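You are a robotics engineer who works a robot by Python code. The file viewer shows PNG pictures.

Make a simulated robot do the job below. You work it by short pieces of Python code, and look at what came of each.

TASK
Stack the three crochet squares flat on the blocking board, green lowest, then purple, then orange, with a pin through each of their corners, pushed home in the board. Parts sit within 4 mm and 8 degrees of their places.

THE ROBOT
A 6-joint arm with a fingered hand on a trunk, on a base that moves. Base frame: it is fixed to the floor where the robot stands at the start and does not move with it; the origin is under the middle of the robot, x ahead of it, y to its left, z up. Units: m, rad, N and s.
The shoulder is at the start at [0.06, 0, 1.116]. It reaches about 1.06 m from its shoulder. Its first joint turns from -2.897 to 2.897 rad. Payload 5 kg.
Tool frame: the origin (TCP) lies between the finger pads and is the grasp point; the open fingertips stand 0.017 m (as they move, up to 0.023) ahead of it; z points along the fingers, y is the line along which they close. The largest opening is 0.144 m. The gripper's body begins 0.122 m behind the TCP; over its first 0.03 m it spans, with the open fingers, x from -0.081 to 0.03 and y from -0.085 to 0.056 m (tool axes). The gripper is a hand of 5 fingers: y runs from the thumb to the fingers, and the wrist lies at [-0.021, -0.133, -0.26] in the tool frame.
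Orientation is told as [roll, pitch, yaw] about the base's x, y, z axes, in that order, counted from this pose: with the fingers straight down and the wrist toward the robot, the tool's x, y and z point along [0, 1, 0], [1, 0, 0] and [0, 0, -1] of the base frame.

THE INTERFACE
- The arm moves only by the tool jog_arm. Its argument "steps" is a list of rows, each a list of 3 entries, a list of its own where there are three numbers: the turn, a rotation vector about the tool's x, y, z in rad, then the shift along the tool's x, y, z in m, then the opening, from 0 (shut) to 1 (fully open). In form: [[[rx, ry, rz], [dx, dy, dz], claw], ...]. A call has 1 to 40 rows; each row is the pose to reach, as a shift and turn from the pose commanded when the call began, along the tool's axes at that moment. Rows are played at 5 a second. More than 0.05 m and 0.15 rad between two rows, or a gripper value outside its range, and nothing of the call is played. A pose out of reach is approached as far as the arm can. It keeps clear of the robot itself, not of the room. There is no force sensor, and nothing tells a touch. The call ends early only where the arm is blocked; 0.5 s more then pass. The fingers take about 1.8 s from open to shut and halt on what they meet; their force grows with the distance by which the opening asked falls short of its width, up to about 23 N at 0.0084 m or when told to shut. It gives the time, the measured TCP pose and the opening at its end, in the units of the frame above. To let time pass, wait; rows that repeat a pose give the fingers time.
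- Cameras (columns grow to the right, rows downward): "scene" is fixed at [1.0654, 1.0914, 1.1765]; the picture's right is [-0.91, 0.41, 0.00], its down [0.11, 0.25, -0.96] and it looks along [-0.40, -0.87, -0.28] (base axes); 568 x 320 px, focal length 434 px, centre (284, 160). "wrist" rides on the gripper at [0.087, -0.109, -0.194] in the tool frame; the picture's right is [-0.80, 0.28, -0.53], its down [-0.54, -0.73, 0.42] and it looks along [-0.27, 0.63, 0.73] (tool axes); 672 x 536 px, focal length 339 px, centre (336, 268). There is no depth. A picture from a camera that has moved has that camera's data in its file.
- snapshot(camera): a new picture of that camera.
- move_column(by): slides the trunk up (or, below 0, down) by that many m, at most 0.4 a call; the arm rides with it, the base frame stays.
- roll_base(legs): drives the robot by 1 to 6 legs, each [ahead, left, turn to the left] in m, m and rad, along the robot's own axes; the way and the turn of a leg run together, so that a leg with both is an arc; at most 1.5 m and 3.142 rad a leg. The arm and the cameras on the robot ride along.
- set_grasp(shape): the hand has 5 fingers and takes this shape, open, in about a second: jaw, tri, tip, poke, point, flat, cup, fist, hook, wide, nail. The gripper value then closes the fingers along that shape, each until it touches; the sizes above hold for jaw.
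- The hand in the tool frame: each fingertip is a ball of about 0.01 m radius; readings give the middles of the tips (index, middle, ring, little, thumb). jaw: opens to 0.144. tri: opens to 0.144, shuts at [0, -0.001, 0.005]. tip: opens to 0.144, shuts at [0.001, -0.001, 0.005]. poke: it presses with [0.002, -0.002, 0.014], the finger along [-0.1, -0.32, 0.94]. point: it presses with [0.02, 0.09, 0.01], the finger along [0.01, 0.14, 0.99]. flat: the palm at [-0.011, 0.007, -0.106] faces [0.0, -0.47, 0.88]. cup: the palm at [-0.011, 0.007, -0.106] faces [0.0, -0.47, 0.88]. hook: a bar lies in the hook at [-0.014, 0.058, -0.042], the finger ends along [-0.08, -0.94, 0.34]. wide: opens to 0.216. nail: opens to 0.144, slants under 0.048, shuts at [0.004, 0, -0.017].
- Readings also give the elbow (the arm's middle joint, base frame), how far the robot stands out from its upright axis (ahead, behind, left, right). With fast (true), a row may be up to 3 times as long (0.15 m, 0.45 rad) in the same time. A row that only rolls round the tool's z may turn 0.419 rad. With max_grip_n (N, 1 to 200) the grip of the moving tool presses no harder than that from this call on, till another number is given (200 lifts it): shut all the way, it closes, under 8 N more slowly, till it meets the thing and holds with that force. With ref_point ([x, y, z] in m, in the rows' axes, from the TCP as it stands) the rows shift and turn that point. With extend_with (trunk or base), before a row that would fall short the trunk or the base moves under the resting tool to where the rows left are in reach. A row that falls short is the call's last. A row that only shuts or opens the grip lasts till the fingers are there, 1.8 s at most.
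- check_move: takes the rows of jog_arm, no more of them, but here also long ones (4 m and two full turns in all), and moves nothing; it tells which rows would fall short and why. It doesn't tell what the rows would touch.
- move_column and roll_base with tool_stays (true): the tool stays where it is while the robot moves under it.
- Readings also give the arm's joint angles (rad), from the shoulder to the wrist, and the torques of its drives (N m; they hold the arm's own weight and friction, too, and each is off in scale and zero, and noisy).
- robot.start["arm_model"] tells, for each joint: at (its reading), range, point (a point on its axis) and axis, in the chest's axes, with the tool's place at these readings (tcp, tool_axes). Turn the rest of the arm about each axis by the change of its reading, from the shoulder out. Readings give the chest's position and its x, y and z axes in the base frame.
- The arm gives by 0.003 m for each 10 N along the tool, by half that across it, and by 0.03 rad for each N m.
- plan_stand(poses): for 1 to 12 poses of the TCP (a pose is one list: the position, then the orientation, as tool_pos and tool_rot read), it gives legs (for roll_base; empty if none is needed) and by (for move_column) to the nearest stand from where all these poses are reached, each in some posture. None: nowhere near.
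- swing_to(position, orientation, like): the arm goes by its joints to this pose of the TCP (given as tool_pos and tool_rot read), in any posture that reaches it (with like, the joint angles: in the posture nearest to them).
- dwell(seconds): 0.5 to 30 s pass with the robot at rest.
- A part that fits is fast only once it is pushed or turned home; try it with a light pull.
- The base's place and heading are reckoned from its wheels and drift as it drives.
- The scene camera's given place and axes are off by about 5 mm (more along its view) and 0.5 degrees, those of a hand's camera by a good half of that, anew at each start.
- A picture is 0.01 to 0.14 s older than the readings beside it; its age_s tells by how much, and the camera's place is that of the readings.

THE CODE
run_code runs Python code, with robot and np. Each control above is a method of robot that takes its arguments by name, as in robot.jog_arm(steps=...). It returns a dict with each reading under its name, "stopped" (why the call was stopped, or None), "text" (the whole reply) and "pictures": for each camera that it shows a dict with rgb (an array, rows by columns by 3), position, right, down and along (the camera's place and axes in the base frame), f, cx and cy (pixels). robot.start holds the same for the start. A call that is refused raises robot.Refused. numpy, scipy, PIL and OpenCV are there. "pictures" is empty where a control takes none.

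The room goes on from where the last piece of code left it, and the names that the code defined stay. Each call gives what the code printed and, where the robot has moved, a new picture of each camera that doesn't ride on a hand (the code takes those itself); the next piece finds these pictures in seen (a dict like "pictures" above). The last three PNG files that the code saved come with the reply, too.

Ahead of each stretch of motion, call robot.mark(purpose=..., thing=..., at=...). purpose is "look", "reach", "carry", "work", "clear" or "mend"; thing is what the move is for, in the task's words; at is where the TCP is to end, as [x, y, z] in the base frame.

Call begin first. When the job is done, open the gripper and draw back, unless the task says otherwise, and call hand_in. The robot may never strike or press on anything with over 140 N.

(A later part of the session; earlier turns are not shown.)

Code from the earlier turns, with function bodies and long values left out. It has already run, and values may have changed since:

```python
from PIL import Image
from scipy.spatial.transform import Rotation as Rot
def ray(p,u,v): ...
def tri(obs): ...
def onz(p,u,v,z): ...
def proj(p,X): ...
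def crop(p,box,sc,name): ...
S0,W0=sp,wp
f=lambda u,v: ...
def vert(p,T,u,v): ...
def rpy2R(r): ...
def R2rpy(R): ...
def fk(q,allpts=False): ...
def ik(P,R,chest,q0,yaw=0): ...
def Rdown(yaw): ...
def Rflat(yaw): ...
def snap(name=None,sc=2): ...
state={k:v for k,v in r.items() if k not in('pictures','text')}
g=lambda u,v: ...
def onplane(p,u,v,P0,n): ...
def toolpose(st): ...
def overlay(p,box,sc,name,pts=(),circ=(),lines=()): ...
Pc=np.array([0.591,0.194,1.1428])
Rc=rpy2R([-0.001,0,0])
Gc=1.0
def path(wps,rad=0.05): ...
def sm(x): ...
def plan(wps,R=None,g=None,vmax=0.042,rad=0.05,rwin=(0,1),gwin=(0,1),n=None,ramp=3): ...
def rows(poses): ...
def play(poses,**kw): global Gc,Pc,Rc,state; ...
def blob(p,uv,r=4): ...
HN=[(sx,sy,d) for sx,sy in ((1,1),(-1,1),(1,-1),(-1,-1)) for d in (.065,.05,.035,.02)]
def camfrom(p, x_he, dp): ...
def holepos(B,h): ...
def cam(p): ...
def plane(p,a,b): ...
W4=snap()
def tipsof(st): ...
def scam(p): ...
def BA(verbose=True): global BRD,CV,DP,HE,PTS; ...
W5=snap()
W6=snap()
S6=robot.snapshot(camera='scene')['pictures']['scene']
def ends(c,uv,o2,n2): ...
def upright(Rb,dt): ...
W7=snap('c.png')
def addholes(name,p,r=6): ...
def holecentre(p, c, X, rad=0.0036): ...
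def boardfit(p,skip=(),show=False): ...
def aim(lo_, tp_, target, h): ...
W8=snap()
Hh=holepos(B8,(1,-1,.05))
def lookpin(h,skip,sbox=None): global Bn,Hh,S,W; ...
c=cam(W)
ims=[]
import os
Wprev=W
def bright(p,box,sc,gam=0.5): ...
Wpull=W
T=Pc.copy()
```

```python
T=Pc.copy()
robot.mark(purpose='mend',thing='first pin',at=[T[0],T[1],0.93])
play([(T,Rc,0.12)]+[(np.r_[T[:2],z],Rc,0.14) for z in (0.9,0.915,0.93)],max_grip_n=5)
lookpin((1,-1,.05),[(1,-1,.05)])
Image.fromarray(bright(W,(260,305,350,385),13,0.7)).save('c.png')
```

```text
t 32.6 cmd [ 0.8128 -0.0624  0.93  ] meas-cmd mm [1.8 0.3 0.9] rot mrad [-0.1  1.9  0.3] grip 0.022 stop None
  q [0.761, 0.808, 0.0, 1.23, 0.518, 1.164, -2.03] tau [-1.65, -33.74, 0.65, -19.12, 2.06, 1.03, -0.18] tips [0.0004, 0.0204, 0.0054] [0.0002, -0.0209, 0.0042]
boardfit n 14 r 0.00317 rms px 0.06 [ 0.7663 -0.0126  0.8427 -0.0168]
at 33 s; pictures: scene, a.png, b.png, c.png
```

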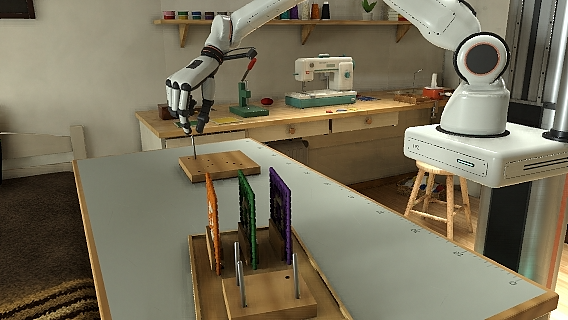

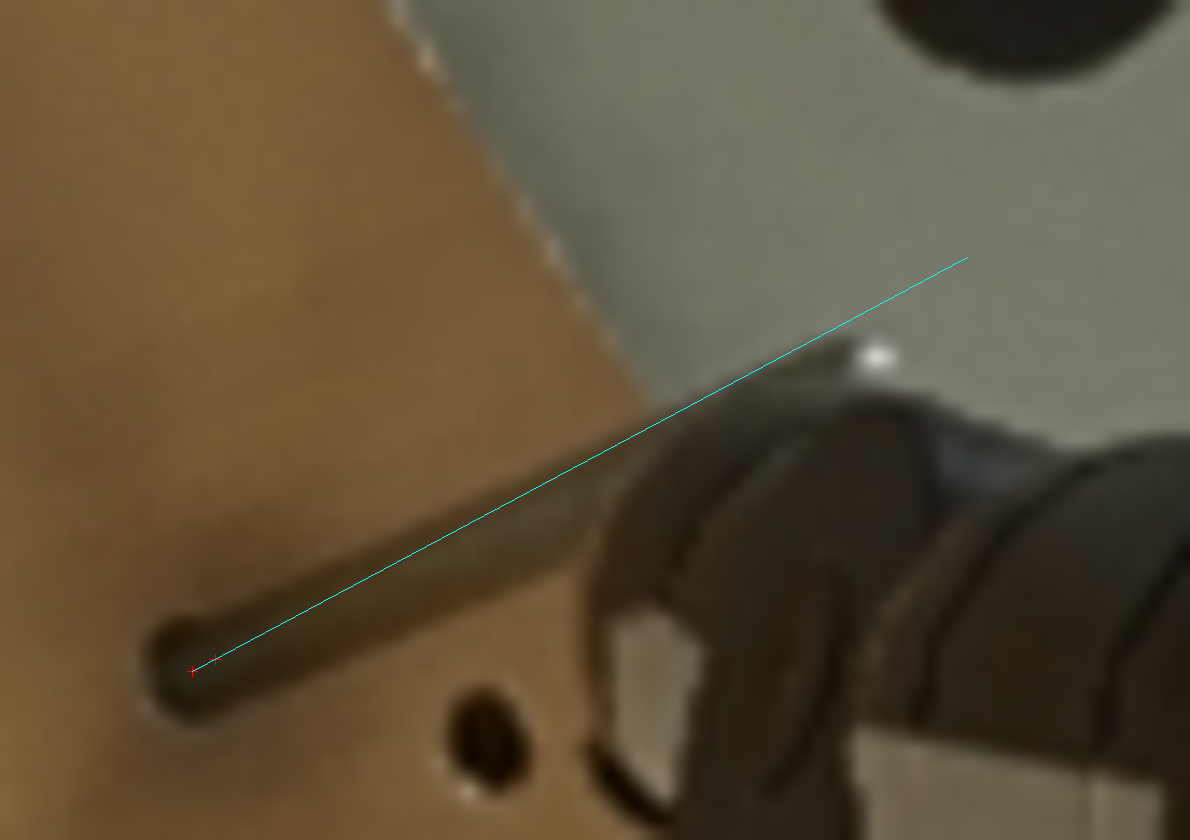

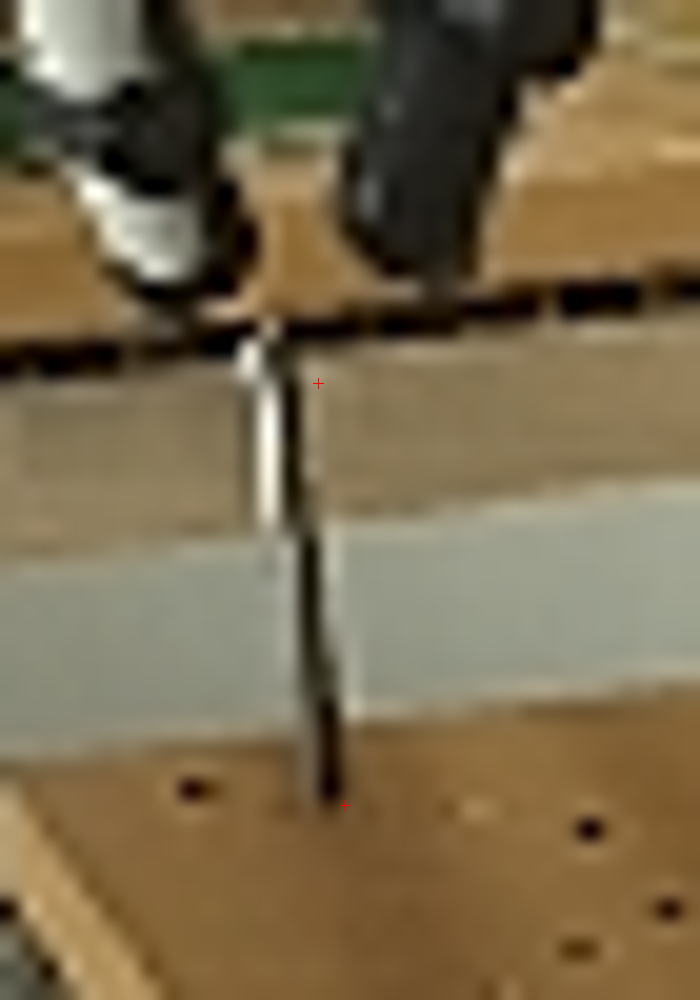

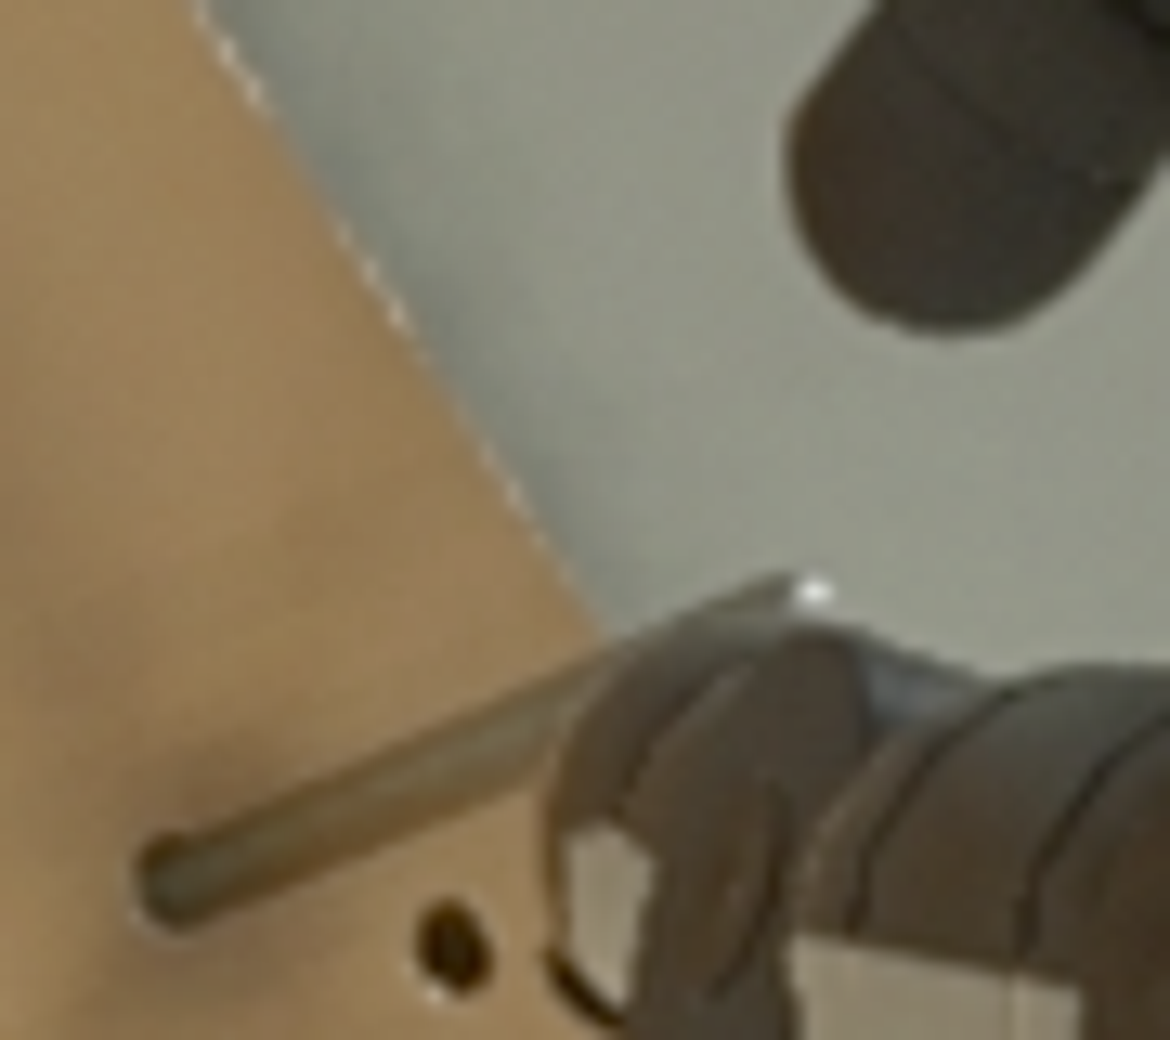

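```python
u,v=proj(scam(S),holepos(np.array([0.7649,-0.0112,0.8435,-0.0109]),(1,-1,.05))).astype(int);print(u,v)
s_=scam(S);c_=cam(W)
X,e=tri([(c_,260+850/14,325+390/14),(s_,u-17+272/20+.3,v-40+348/20)]);print(X,e,X-Hh)
for z in (0.062,0.064,0.066): print(onz(c_,260+850/14,325+390/14,Hh[2]+z)-Hh)
print(proj(s_,Hh),(u-17+325/20,v-40+803/20))
print(state['fingertips'])
```

```text
196 159
[ 0.8186 -0.0672  0.9078] [0.00016152486166389732, 0.0001615248616636942] [ 0.0032 -0.0038  0.065 ]
[ 0.0057 -0.0043  0.062 ]
[ 0.0042 -0.004   0.064 ]
[ 0.0026 -0.0037  0.066 ]
[195.7639 159.3759] (np.float64(195.25), np.float64(159.15))
[[0.0004, 0.0204, 0.0054], [-0.0133, -0.0051, -0.0673], [-0.0347, -0.0107, -0.0793], [-0.052, -0.0103, -0.0879], [0.0002, -0.0209, 0.0042]]
at 33 s; pictures: none, as the robot has not moved
```

```python
BRD=Bn.copy()
P,R=toolpose(state);off=P-Pc
thumb=np.array([0.0002,-0.0209,0.0042])
top=Hh+[0.0036,-0.0039,0.0652]
def tcp_for(X): return X+[0,0,0.011]-R@thumb-off
Ta=tcp_for(top);Tb=tcp_for(Hh+[0,0,0.0652])
print(Pc,Ta,Tb)
robot.mark(purpose='work',thing='first pin',at=(Tb-[0,0,0.013]).tolist())
ps_=[((Pc+Ta+[0,0,0.005])/2,Rc,Gc),(Ta+[0,0,0.005],Rc,Gc),(Ta+[0,0,0.002],Rc,Gc),(Ta-[0,0,0.001],Rc,Gc),((Ta+Tb)/2-[0,0,0.002],Rc,Gc),(Tb-[0,0,0.003],Rc,Gc),(Tb-[0,0,0.006],Rc,Gc),(Tb-[0,0,0.0095],Rc,Gc),(Tb-[0,0,0.013],Rc,Gc)]
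play(ps_)
W=snap();S=robot.snapshot(camera='scene')['pictures']['scene']
Bn,_=boardfit(W,skip=[(1,-1,.05),(1,-1,.065)]);Hh=holepos(Bn,(1,-1,.05))
print('thumb over hole',tipsof(state)[4]-Hh)
overlay(cam(W),(260,310,360,400),12,'a.png',pts=[Hh],lines=[[Hh,Hh+[0,0,0.065]]])
overlay(scam(S),(179,119,214,169),20,'b.png',pts=[Hh,Hh+[0,0,0.06]])
```

```text
[ 0.8128 -0.0624  0.93  ] [ 0.8353 -0.0578  0.9239] [ 0.8317 -0.0539  0.9239]
t 34.9 cmd [ 0.8317 -0.0539  0.9109] meas-cmd mm [ 1.7 -1.3 14.9] rot mrad [-9.9  3.3 -1.3] grip 0.0223 stop None
  q [0.73, 0.845, 0.0, 1.18, 0.513, 1.141, -1.986] tau [-3.38, -15.81, 0.54, -8.66, -0.42, -0.47, -0.33] tips [0.0004, 0.0204, 0.0054] [0.0, -0.018, 0.0028]
boardfit n 12 r 0.00318 rms px 0.07 [ 0.767  -0.0112  0.843  -0.017 ]
thumb over hole [ 0.0018 -0.0018  0.0787]
at 35 s; pictures: scene, a.png, b.png
```

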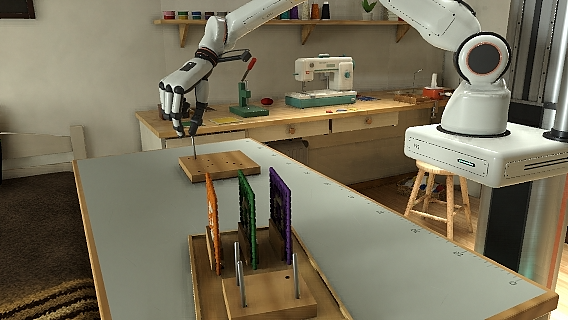

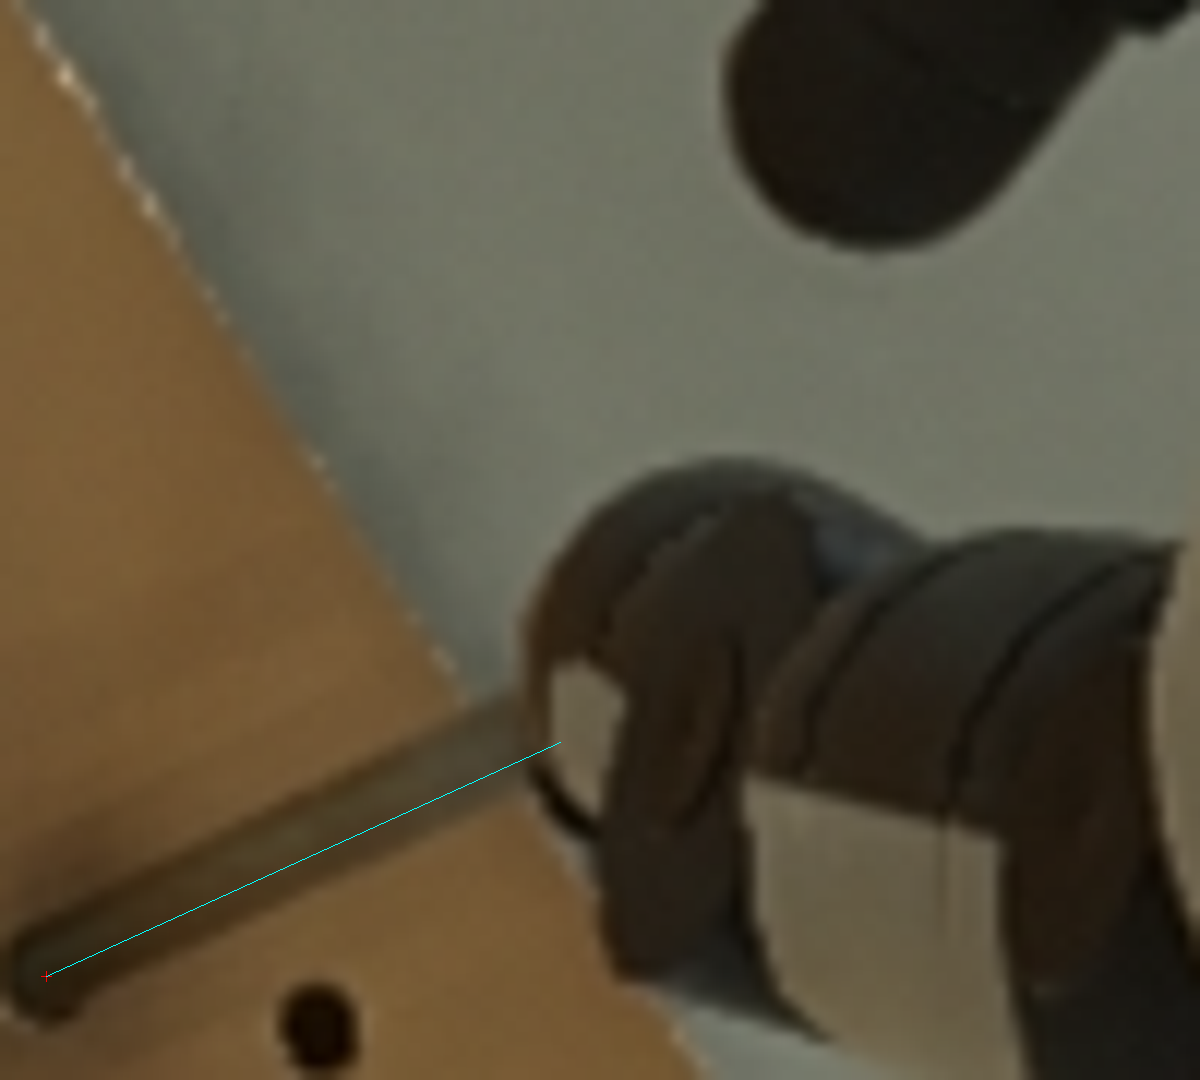

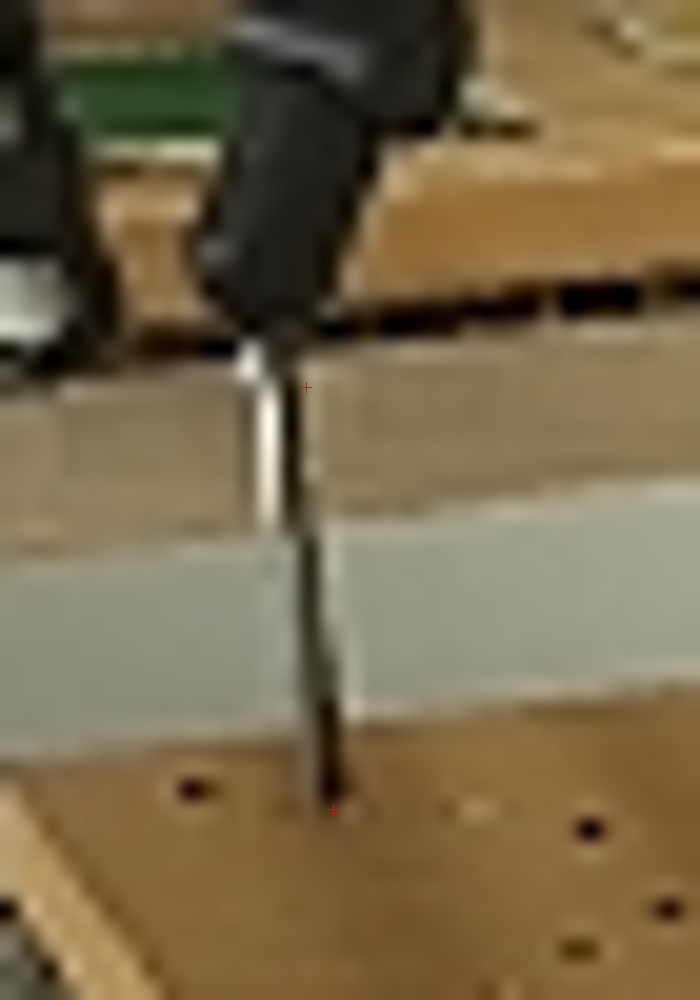

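```python
T=Pc.copy()
robot.mark(purpose='clear',thing='first pin',at=[T[0],T[1],0.945])
play([(np.r_[T[:2],z],Rc,Gc) for z in (0.916,0.921,0.925,0.929,0.937,0.945)])
W=snap();S=robot.snapshot(camera='scene')['pictures']['scene']
Bn,_=boardfit(W,skip=[(1,-1,.05)]);Hh=holepos(Bn,(1,-1,.05))
overlay(cam(W),(240,330,330,410),13,'a.png',pts=[Hh],lines=[[Hh,Hh+[0,0,0.065]]])
overlay(scam(S),(179,119,214,169),20,'b.png',pts=[Hh,Hh+[0,0,0.06]])
```

```text
t 36.6 cmd [ 0.8317 -0.0539  0.945 ] meas-cmd mm [ 1.6 -0.3 -0.6] rot mrad [-0.9 -0.8 -0.8] grip 0.0223 stop None
  q [0.733, 0.819, 0.0, 1.176, 0.494, 1.178, -1.976] tau [-1.52, -34.41, 0.51, -19.41, 2.11, 0.91, -0.11] tips [0.0004, 0.0204, 0.0054] [-0.0005, -0.0216, 0.0035]
boardfit n 14 r 0.00316 rms px 0.07 [ 0.7667 -0.0117  0.8432 -0.0173]
at 37 s; pictures: scene, a.png, b.png
```

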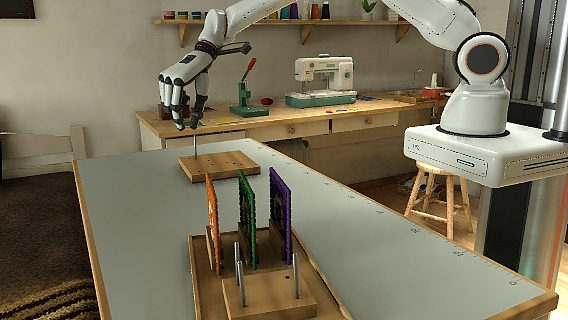

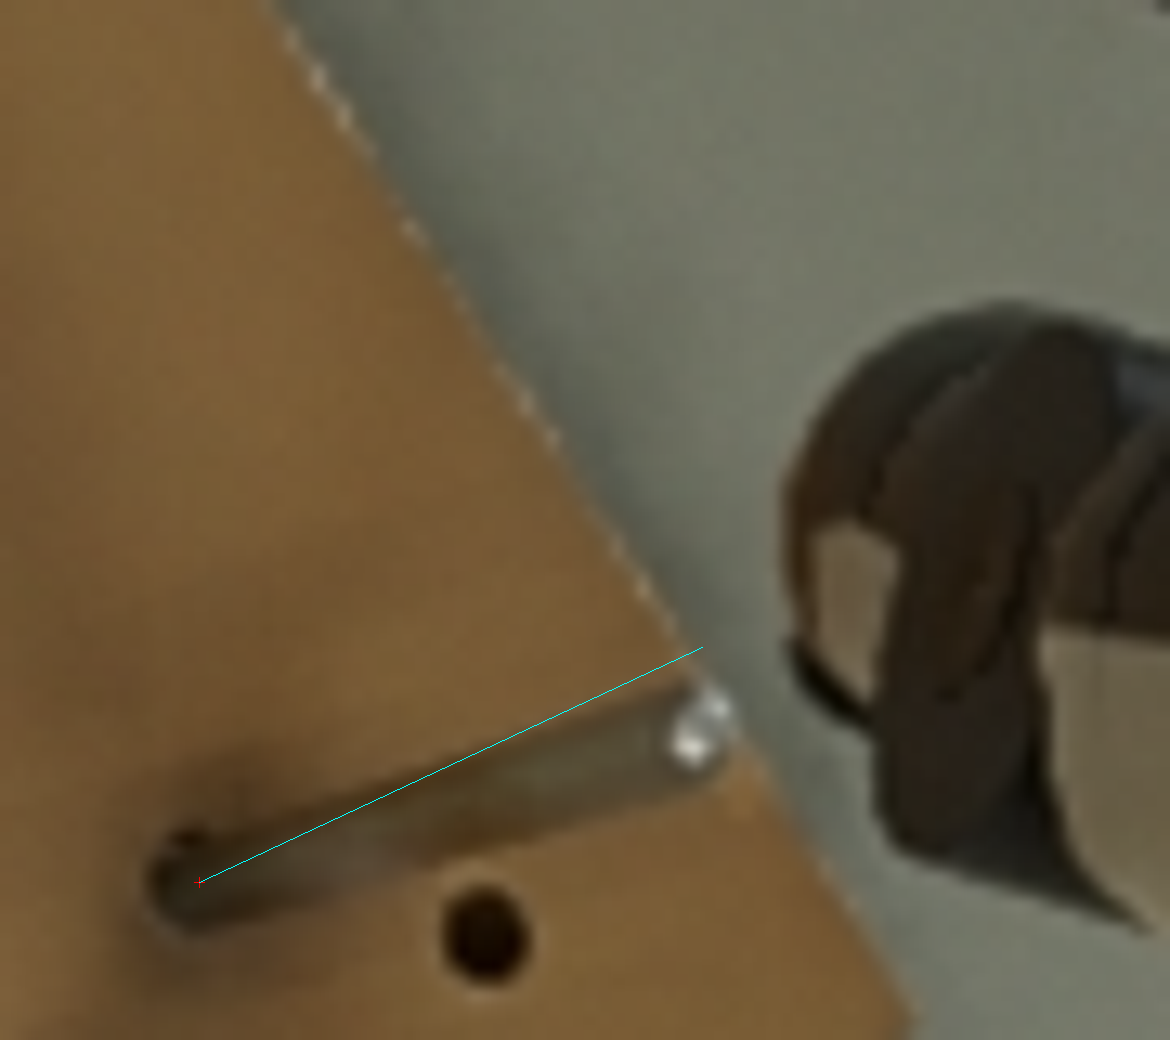

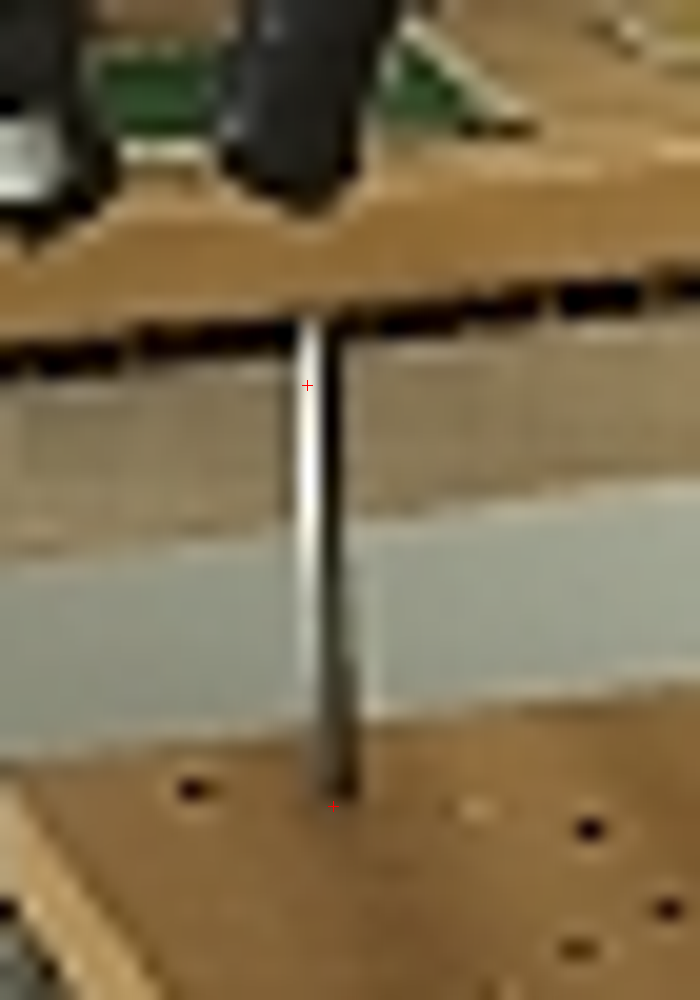

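```python
box=(275,215,305,285)
def big(a,sc=15): return np.array(Image.fromarray(np.clip(a,0,255).astype(np.uint8)).crop(box).resize(((box[2]-box[0])*sc,(box[3]-box[1])*sc),Image.BICUBIC))
a=S6['rgb'].astype(float);b=S['rgb'].astype(float)
Image.fromarray(np.hstack([big(a*1.5),big(b*1.5),big(128+2*(a-b*np.median(a[250:300,100:180])/np.median(b[250:300,100:180])))])).save('a.png')
s6=scam(S6)
for z in (0.874,0.876,0.878,0.88): print(z,(proj(s6,[0.835,0.6015,z])-box[:2])*15)
print(W5['state']['tool_pos'],W6['state']['tool_pos'])
Image.fromarray(np.hstack([bright(W4,(330,330,360,355),20,.7),bright(W4,(305,260,335,285),20,.7)])).save('b.png')
Image.fromarray(np.hstack([bright(S0,(294,246,310,262),36,.8),bright(S0,(240,253,256,269),36,.8)])).save('c.png')
```

```text
0.874 [242.0515 663.1331]
0.876 [242.0566 643.8773]
0.878 [242.0617 624.586 ]
0.88 [242.0668 605.2591]
[0.8418, 0.5957, 0.9011] [0.8395, 0.6001, 0.9506]
at 37 s; pictures: a.png, b.png, c.png
```

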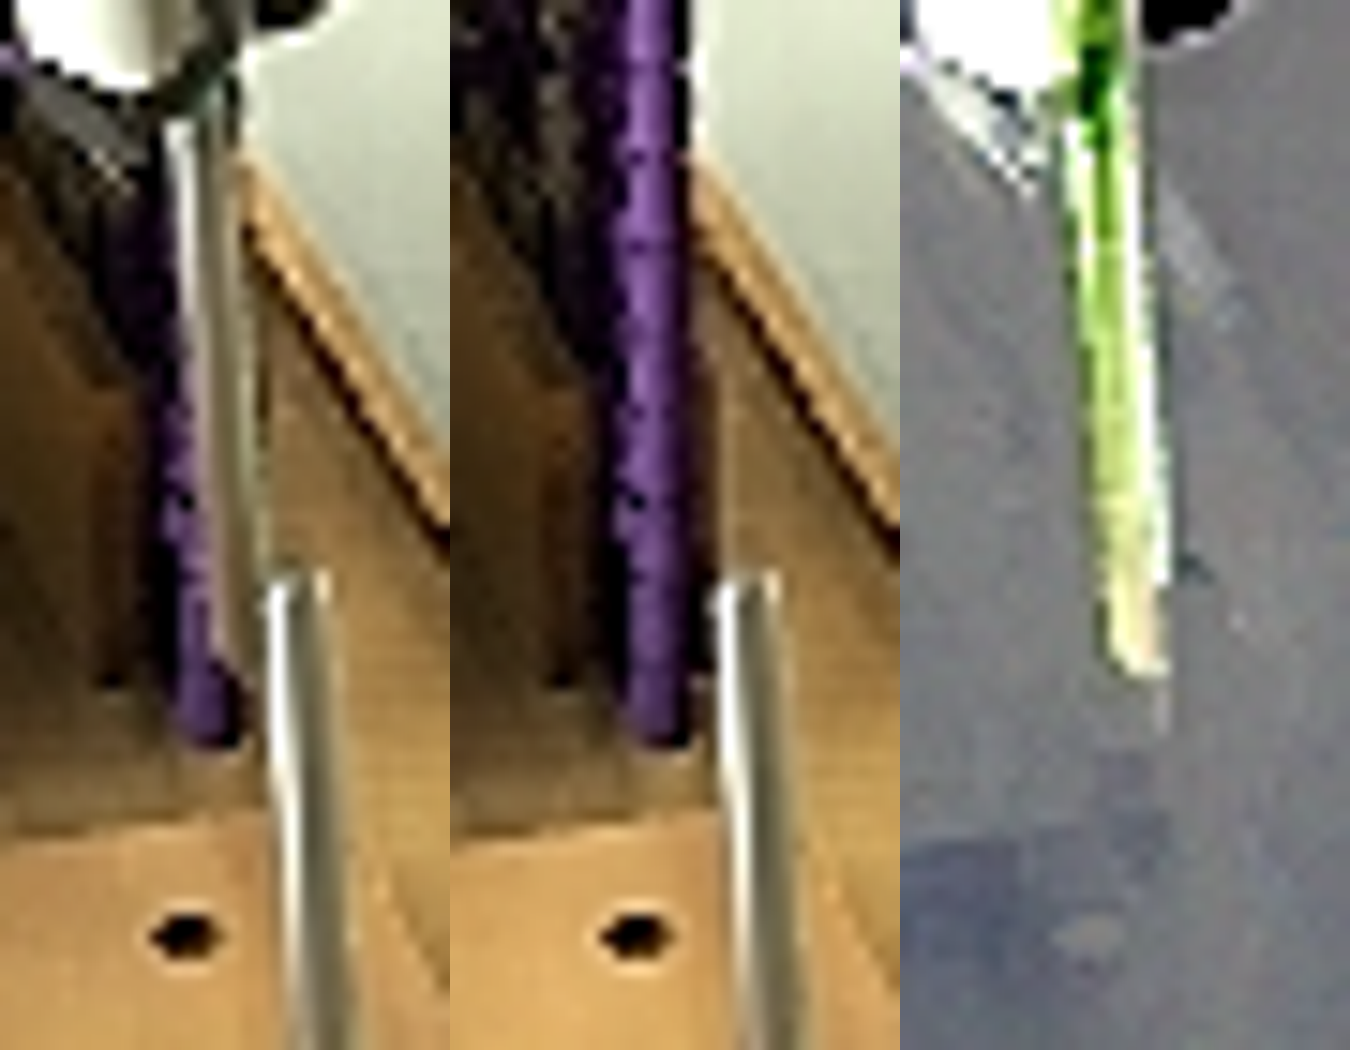

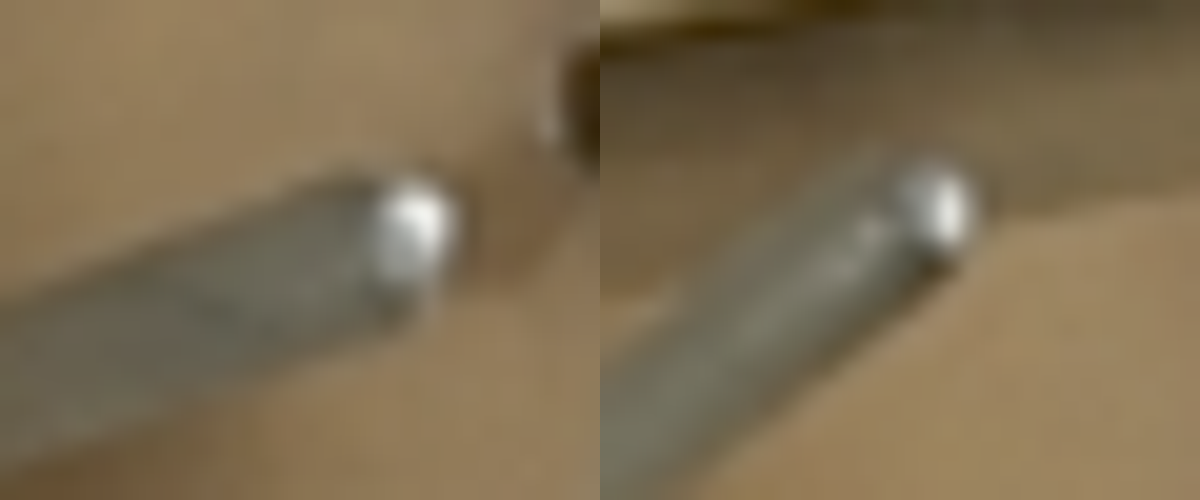

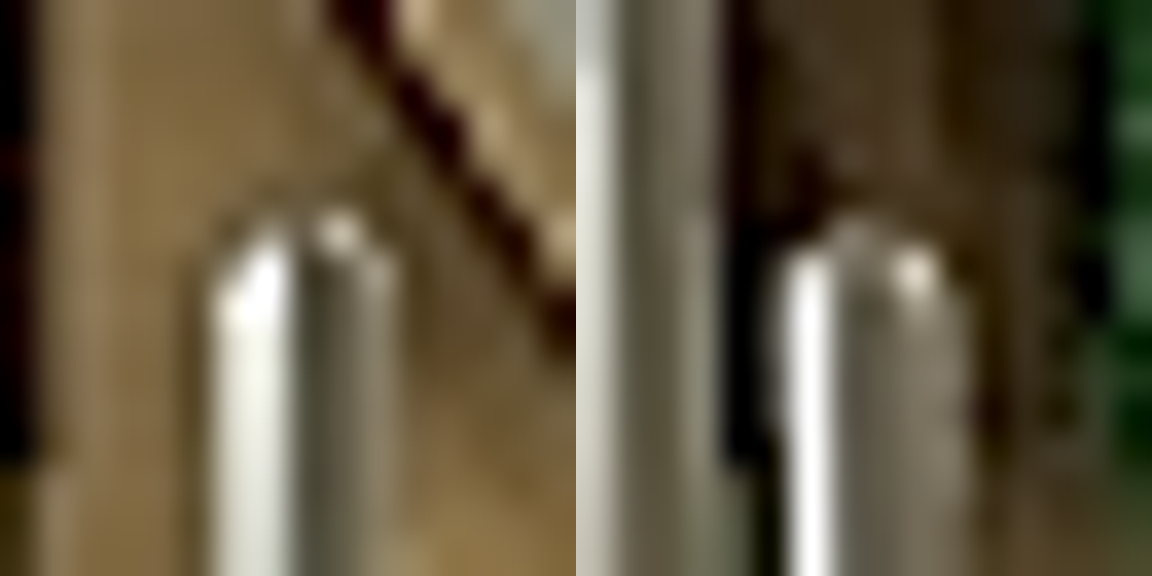

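```python
BRD=Bn.copy()
lean=onz(cam(W),240+684/13,330+736/13,Hh[2]+0.065)-Hh;print(lean)
lean=np.array([-0.0012,lean[1],0])
P,R=toolpose(state);off=P-Pc
thumb=np.array([0.0,-0.0212,0.0039])
def tcp_for(xy): return Hh+xy+[0,0,0.0792]-R@thumb-off
Ta=tcp_for(lean);Tb=tcp_for(np.zeros(3))
comp=(-0.0029*R[:,1]+[0,0.001,0])*[1,1,0]
print(Pc,Ta,Tb,comp)
robot.mark(purpose='work',thing='first pin',at=(Tb-[0,0,0.015]).tolist())
ps_=[(Ta+[0,0,0.008],Rc,Gc),(Ta+[0,0,0.003],Rc,Gc),(Ta-[0,0,0.001],Rc,Gc),((Ta+Tb)/2-[0,0,0.002],Rc,Gc),(Tb-[0,0,0.003]+comp*.2,Rc,Gc)]+[(Tb-[0,0,z]+comp*z/0.015,Rc,Gc) for z in (0.007,0.011,0.015)]
play(ps_)
def lookpress(h=(1,-1,.05),skip=[(1,-1,.05),(1,-1,.065)],wbox=(240,320,350,410)):
    global W,S,Bn,Hh
    W=snap();S=robot.snapshot(camera='scene')['pictures']['scene']
    Bn,_=boardfit(W,skip=skip);Hh=holepos(Bn,h)
    print('thumb over hole',tipsof(state)[4]-Hh)
    overlay(cam(W),wbox,11,'a.png',pts=[Hh],lines=[[Hh,Hh+[0,0,0.065]]])
    u,v=proj(scam(S),holepos(BRD,h)).astype(int)
    overlay(scam(S),(u-16,v-40,u+19,v+10),20,'b.png',pts=[holepos(BRD,h)+[0.001,0,z] for z in (0,.03,.06,.067)])
lookpress()
```

```text
[-0.004 -0.003  0.065]
[ 0.8317 -0.0539  0.945 ] [ 0.8312 -0.0551  0.9286] [ 0.8324 -0.0521  0.9286] [-0.0025 -0.0004 -0.    ]
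t 38.7 cmd [ 0.8299 -0.0525  0.9136] meas-cmd mm [ 1.3 -1.1 15.2] rot mrad [-8.1  2.1 -1.2] grip 0.0211 stop None
  q [0.73, 0.834, 0.0, 1.194, 0.518, 1.14, -1.99] tau [-2.22, -16.87, 0.47, -8.55, -0.73, -0.48, -0.33] tips [0.0004, 0.0204, 0.0054] [0.0005, -0.0164, 0.0029]
boardfit n 13 r 0.00318 rms px 0.06 [ 0.766  -0.0122  0.8435 -0.0179]
thumb over hole [0.0018 0.0021 0.0812]
at 39 s; pictures: scene, a.png, b.png
```

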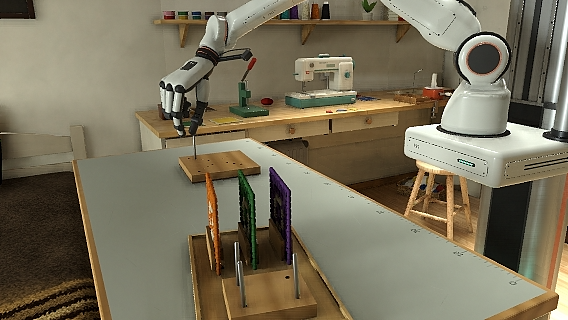

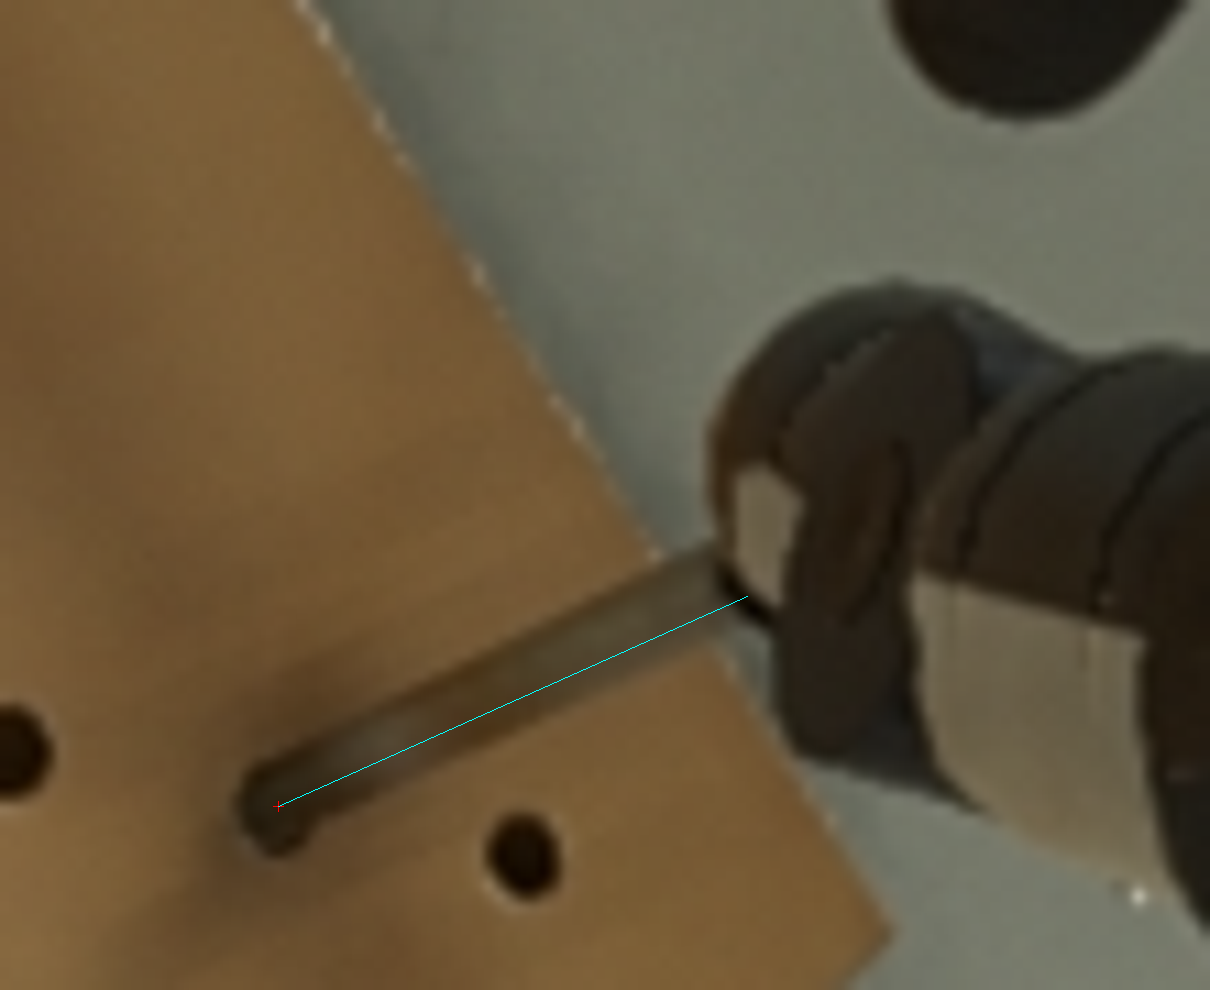

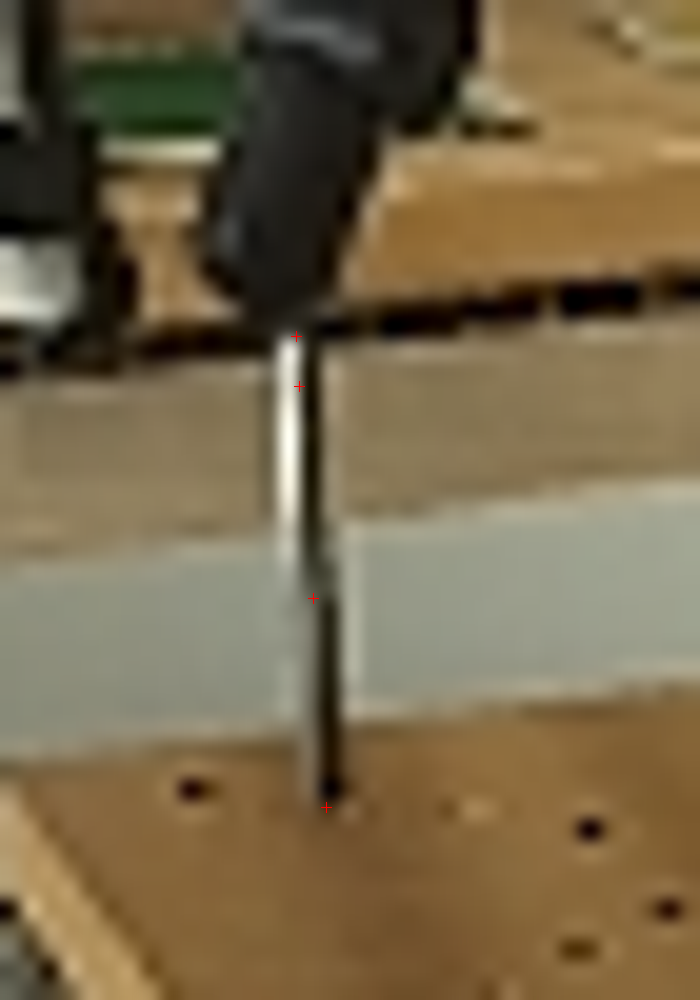

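```python
T=Pc.copy();comp2=(-0.0034*R[:,1]+[0,0.0003,0])*[1,1,0]
robot.mark(purpose='work',thing='first pin',at=(T-[0,0,0.01]+comp2).tolist())
play([(T+(comp2-[0,0,0.010])*a,Rc,Gc) for a in (.33,.67,1)])
lookpress()
```

```text
t 39.9 cmd [ 0.8269 -0.0538  0.9036] meas-cmd mm [ 0.8  0.2 -0.6] rot mrad [2.6 3.3 0.6] grip 0.0232 stop None
  q [0.737, 0.857, 0.0, 1.218, 0.553, 1.117, -2.028] tau [-1.44, -35.65, 0.83, -18.75, 2.36, 0.64, -0.19] tips [0.0004, 0.0204, 0.0054] [0.0004, -0.0266, 0.005]
boardfit n 0 r nan rms px nan [ 0.7667 -0.0117  0.8432 -0.0173]
thumb over hole [-0.0112 -0.0034  0.0527]
at 40 s; pictures: scene, a.png, b.png
```

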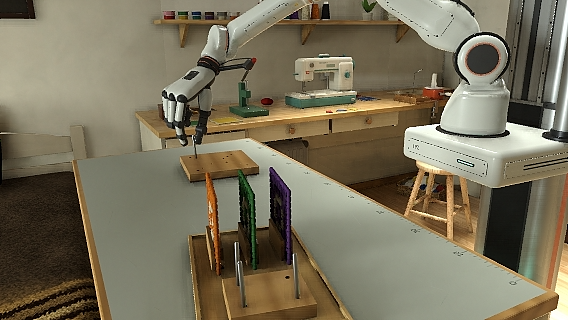

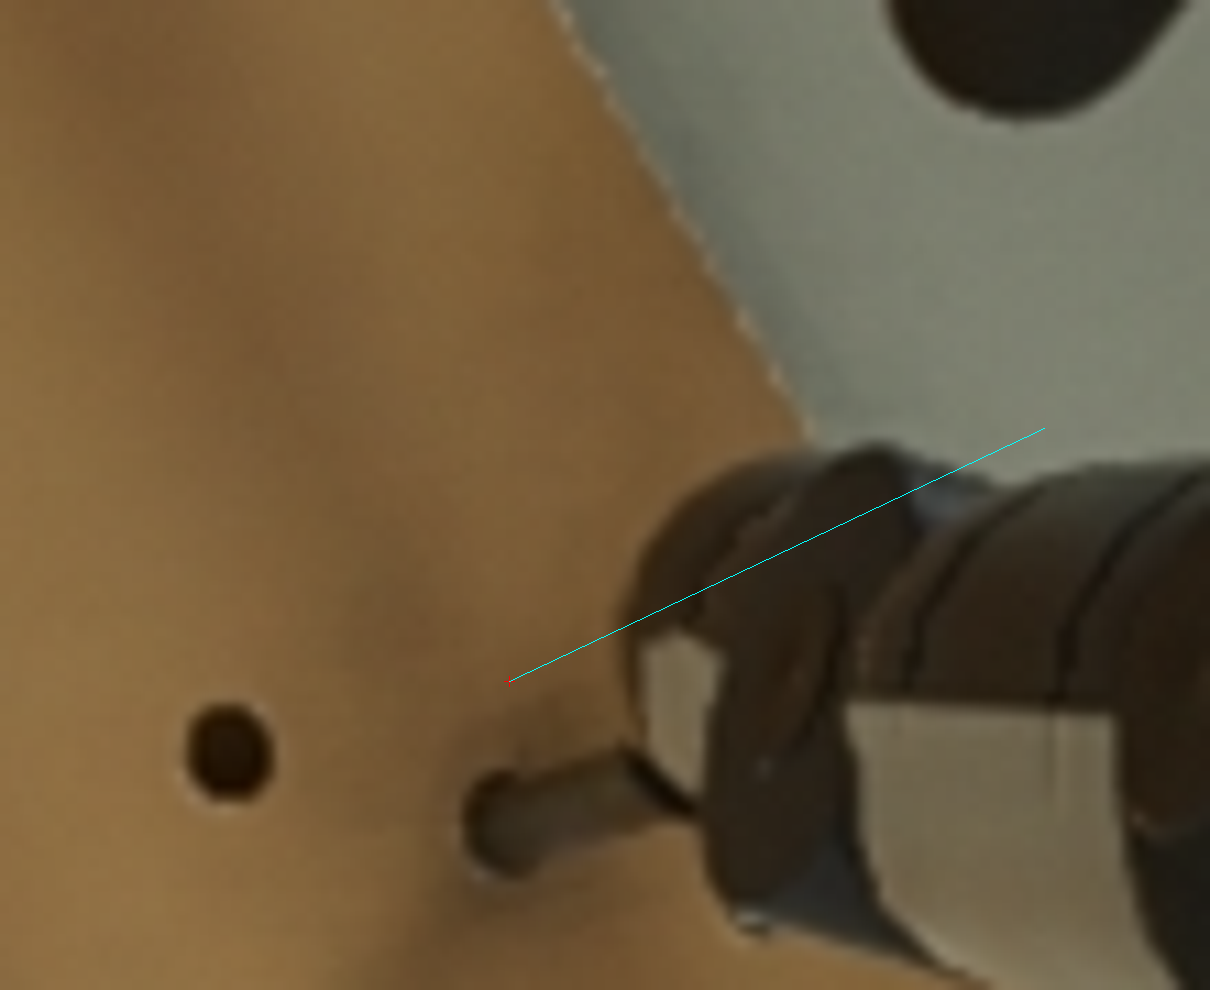

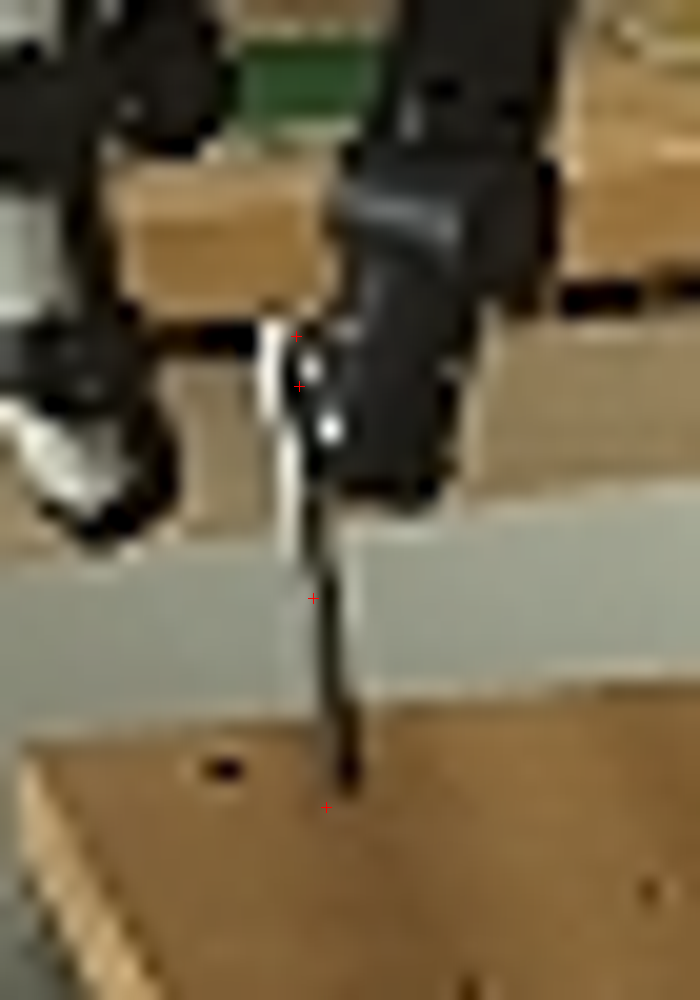

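```python
T=Pc.copy()
robot.mark(purpose='clear',thing='first pin',at=[T[0],T[1],0.96])
play([(T,Rc,0.26)]+[(np.r_[T[:2],z],Rc,0.26) for z in (0.912,0.93,0.95,0.96)])
W=snap('c.png');S=robot.snapshot(camera='scene')['pictures']['scene']
def findboard(p,B0):
    # coarse search: the pose that puts all holes on dark pixels
    from scipy.ndimage import map_coordinates,gaussian_filter
    c=cam(p);im=p['rgb'][:,:,0].astype(float);d=gaussian_filter(im,2)-gaussian_filter(im,8);best=[]
    Hl=np.array([[h[0]*h[2],h[1]*h[2],0] for h in HN]);M=np.array([c['right'],c['down'],c['along']]).T
    for a in np.arange(-.15,.15,.01):
        Q=Rot.from_euler('z',B0[3]+a).apply(Hl)
        for dx in np.arange(-.025,.025,.001):
            for dy in np.arange(-.025,.025,.001):
                X=(Q+B0[:3]+[dx,dy,0]-c['position'])@M;u=336+c['f']*X[:,0]/X[:,2];v=268+c['f']*X[:,1]/X[:,2]
                best.append((d[np.clip(v,0,535).astype(int),np.clip(u,0,671).astype(int)].sum(),dx,dy,a))
    b=min(best);return B0+[b[1],b[2],0,b[3]]
BRD=findboard(W,BRD);print(BRD)
Bn,_=boardfit(W,skip=[(1,-1,.05)]);BRD=Bn.copy();Hh=holepos(Bn,(1,-1,.05))
overlay(cam(W),(220,330,330,420),11,'a.png',pts=[Hh],lines=[[Hh,Hh+[0,0,0.065]]])
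u,v=proj(scam(S),Hh).astype(int)
overlay(scam(S),(u-16,v-40,u+19,v+10),20,'b.png',pts=[Hh+[0.001,0,z] for z in (0,.03,.06,.067)])
```

```text
t 41.7 cmd [ 0.8269 -0.0538  0.96  ] meas-cmd mm [1.9 1.  0.8] rot mrad [-0.5  0.6  1.3] grip 0.0401 stop None
  q [0.737, 0.791, 0.0, 1.183, 0.478, 1.197, -1.967] tau [-1.61, -33.62, 1.25, -19.32, 2.09, 0.86, -0.14] tips [0.0013, 0.0282, 0.0048] [0.0, -0.0301, 0.0042]
[ 0.7657 -0.0177  0.8432 -0.0673]
boardfit n 14 r 0.00316 rms px 0.06 [ 0.7654 -0.0173  0.8438 -0.063 ]
at 42 s; pictures: scene, c.png, a.png, b.png
```

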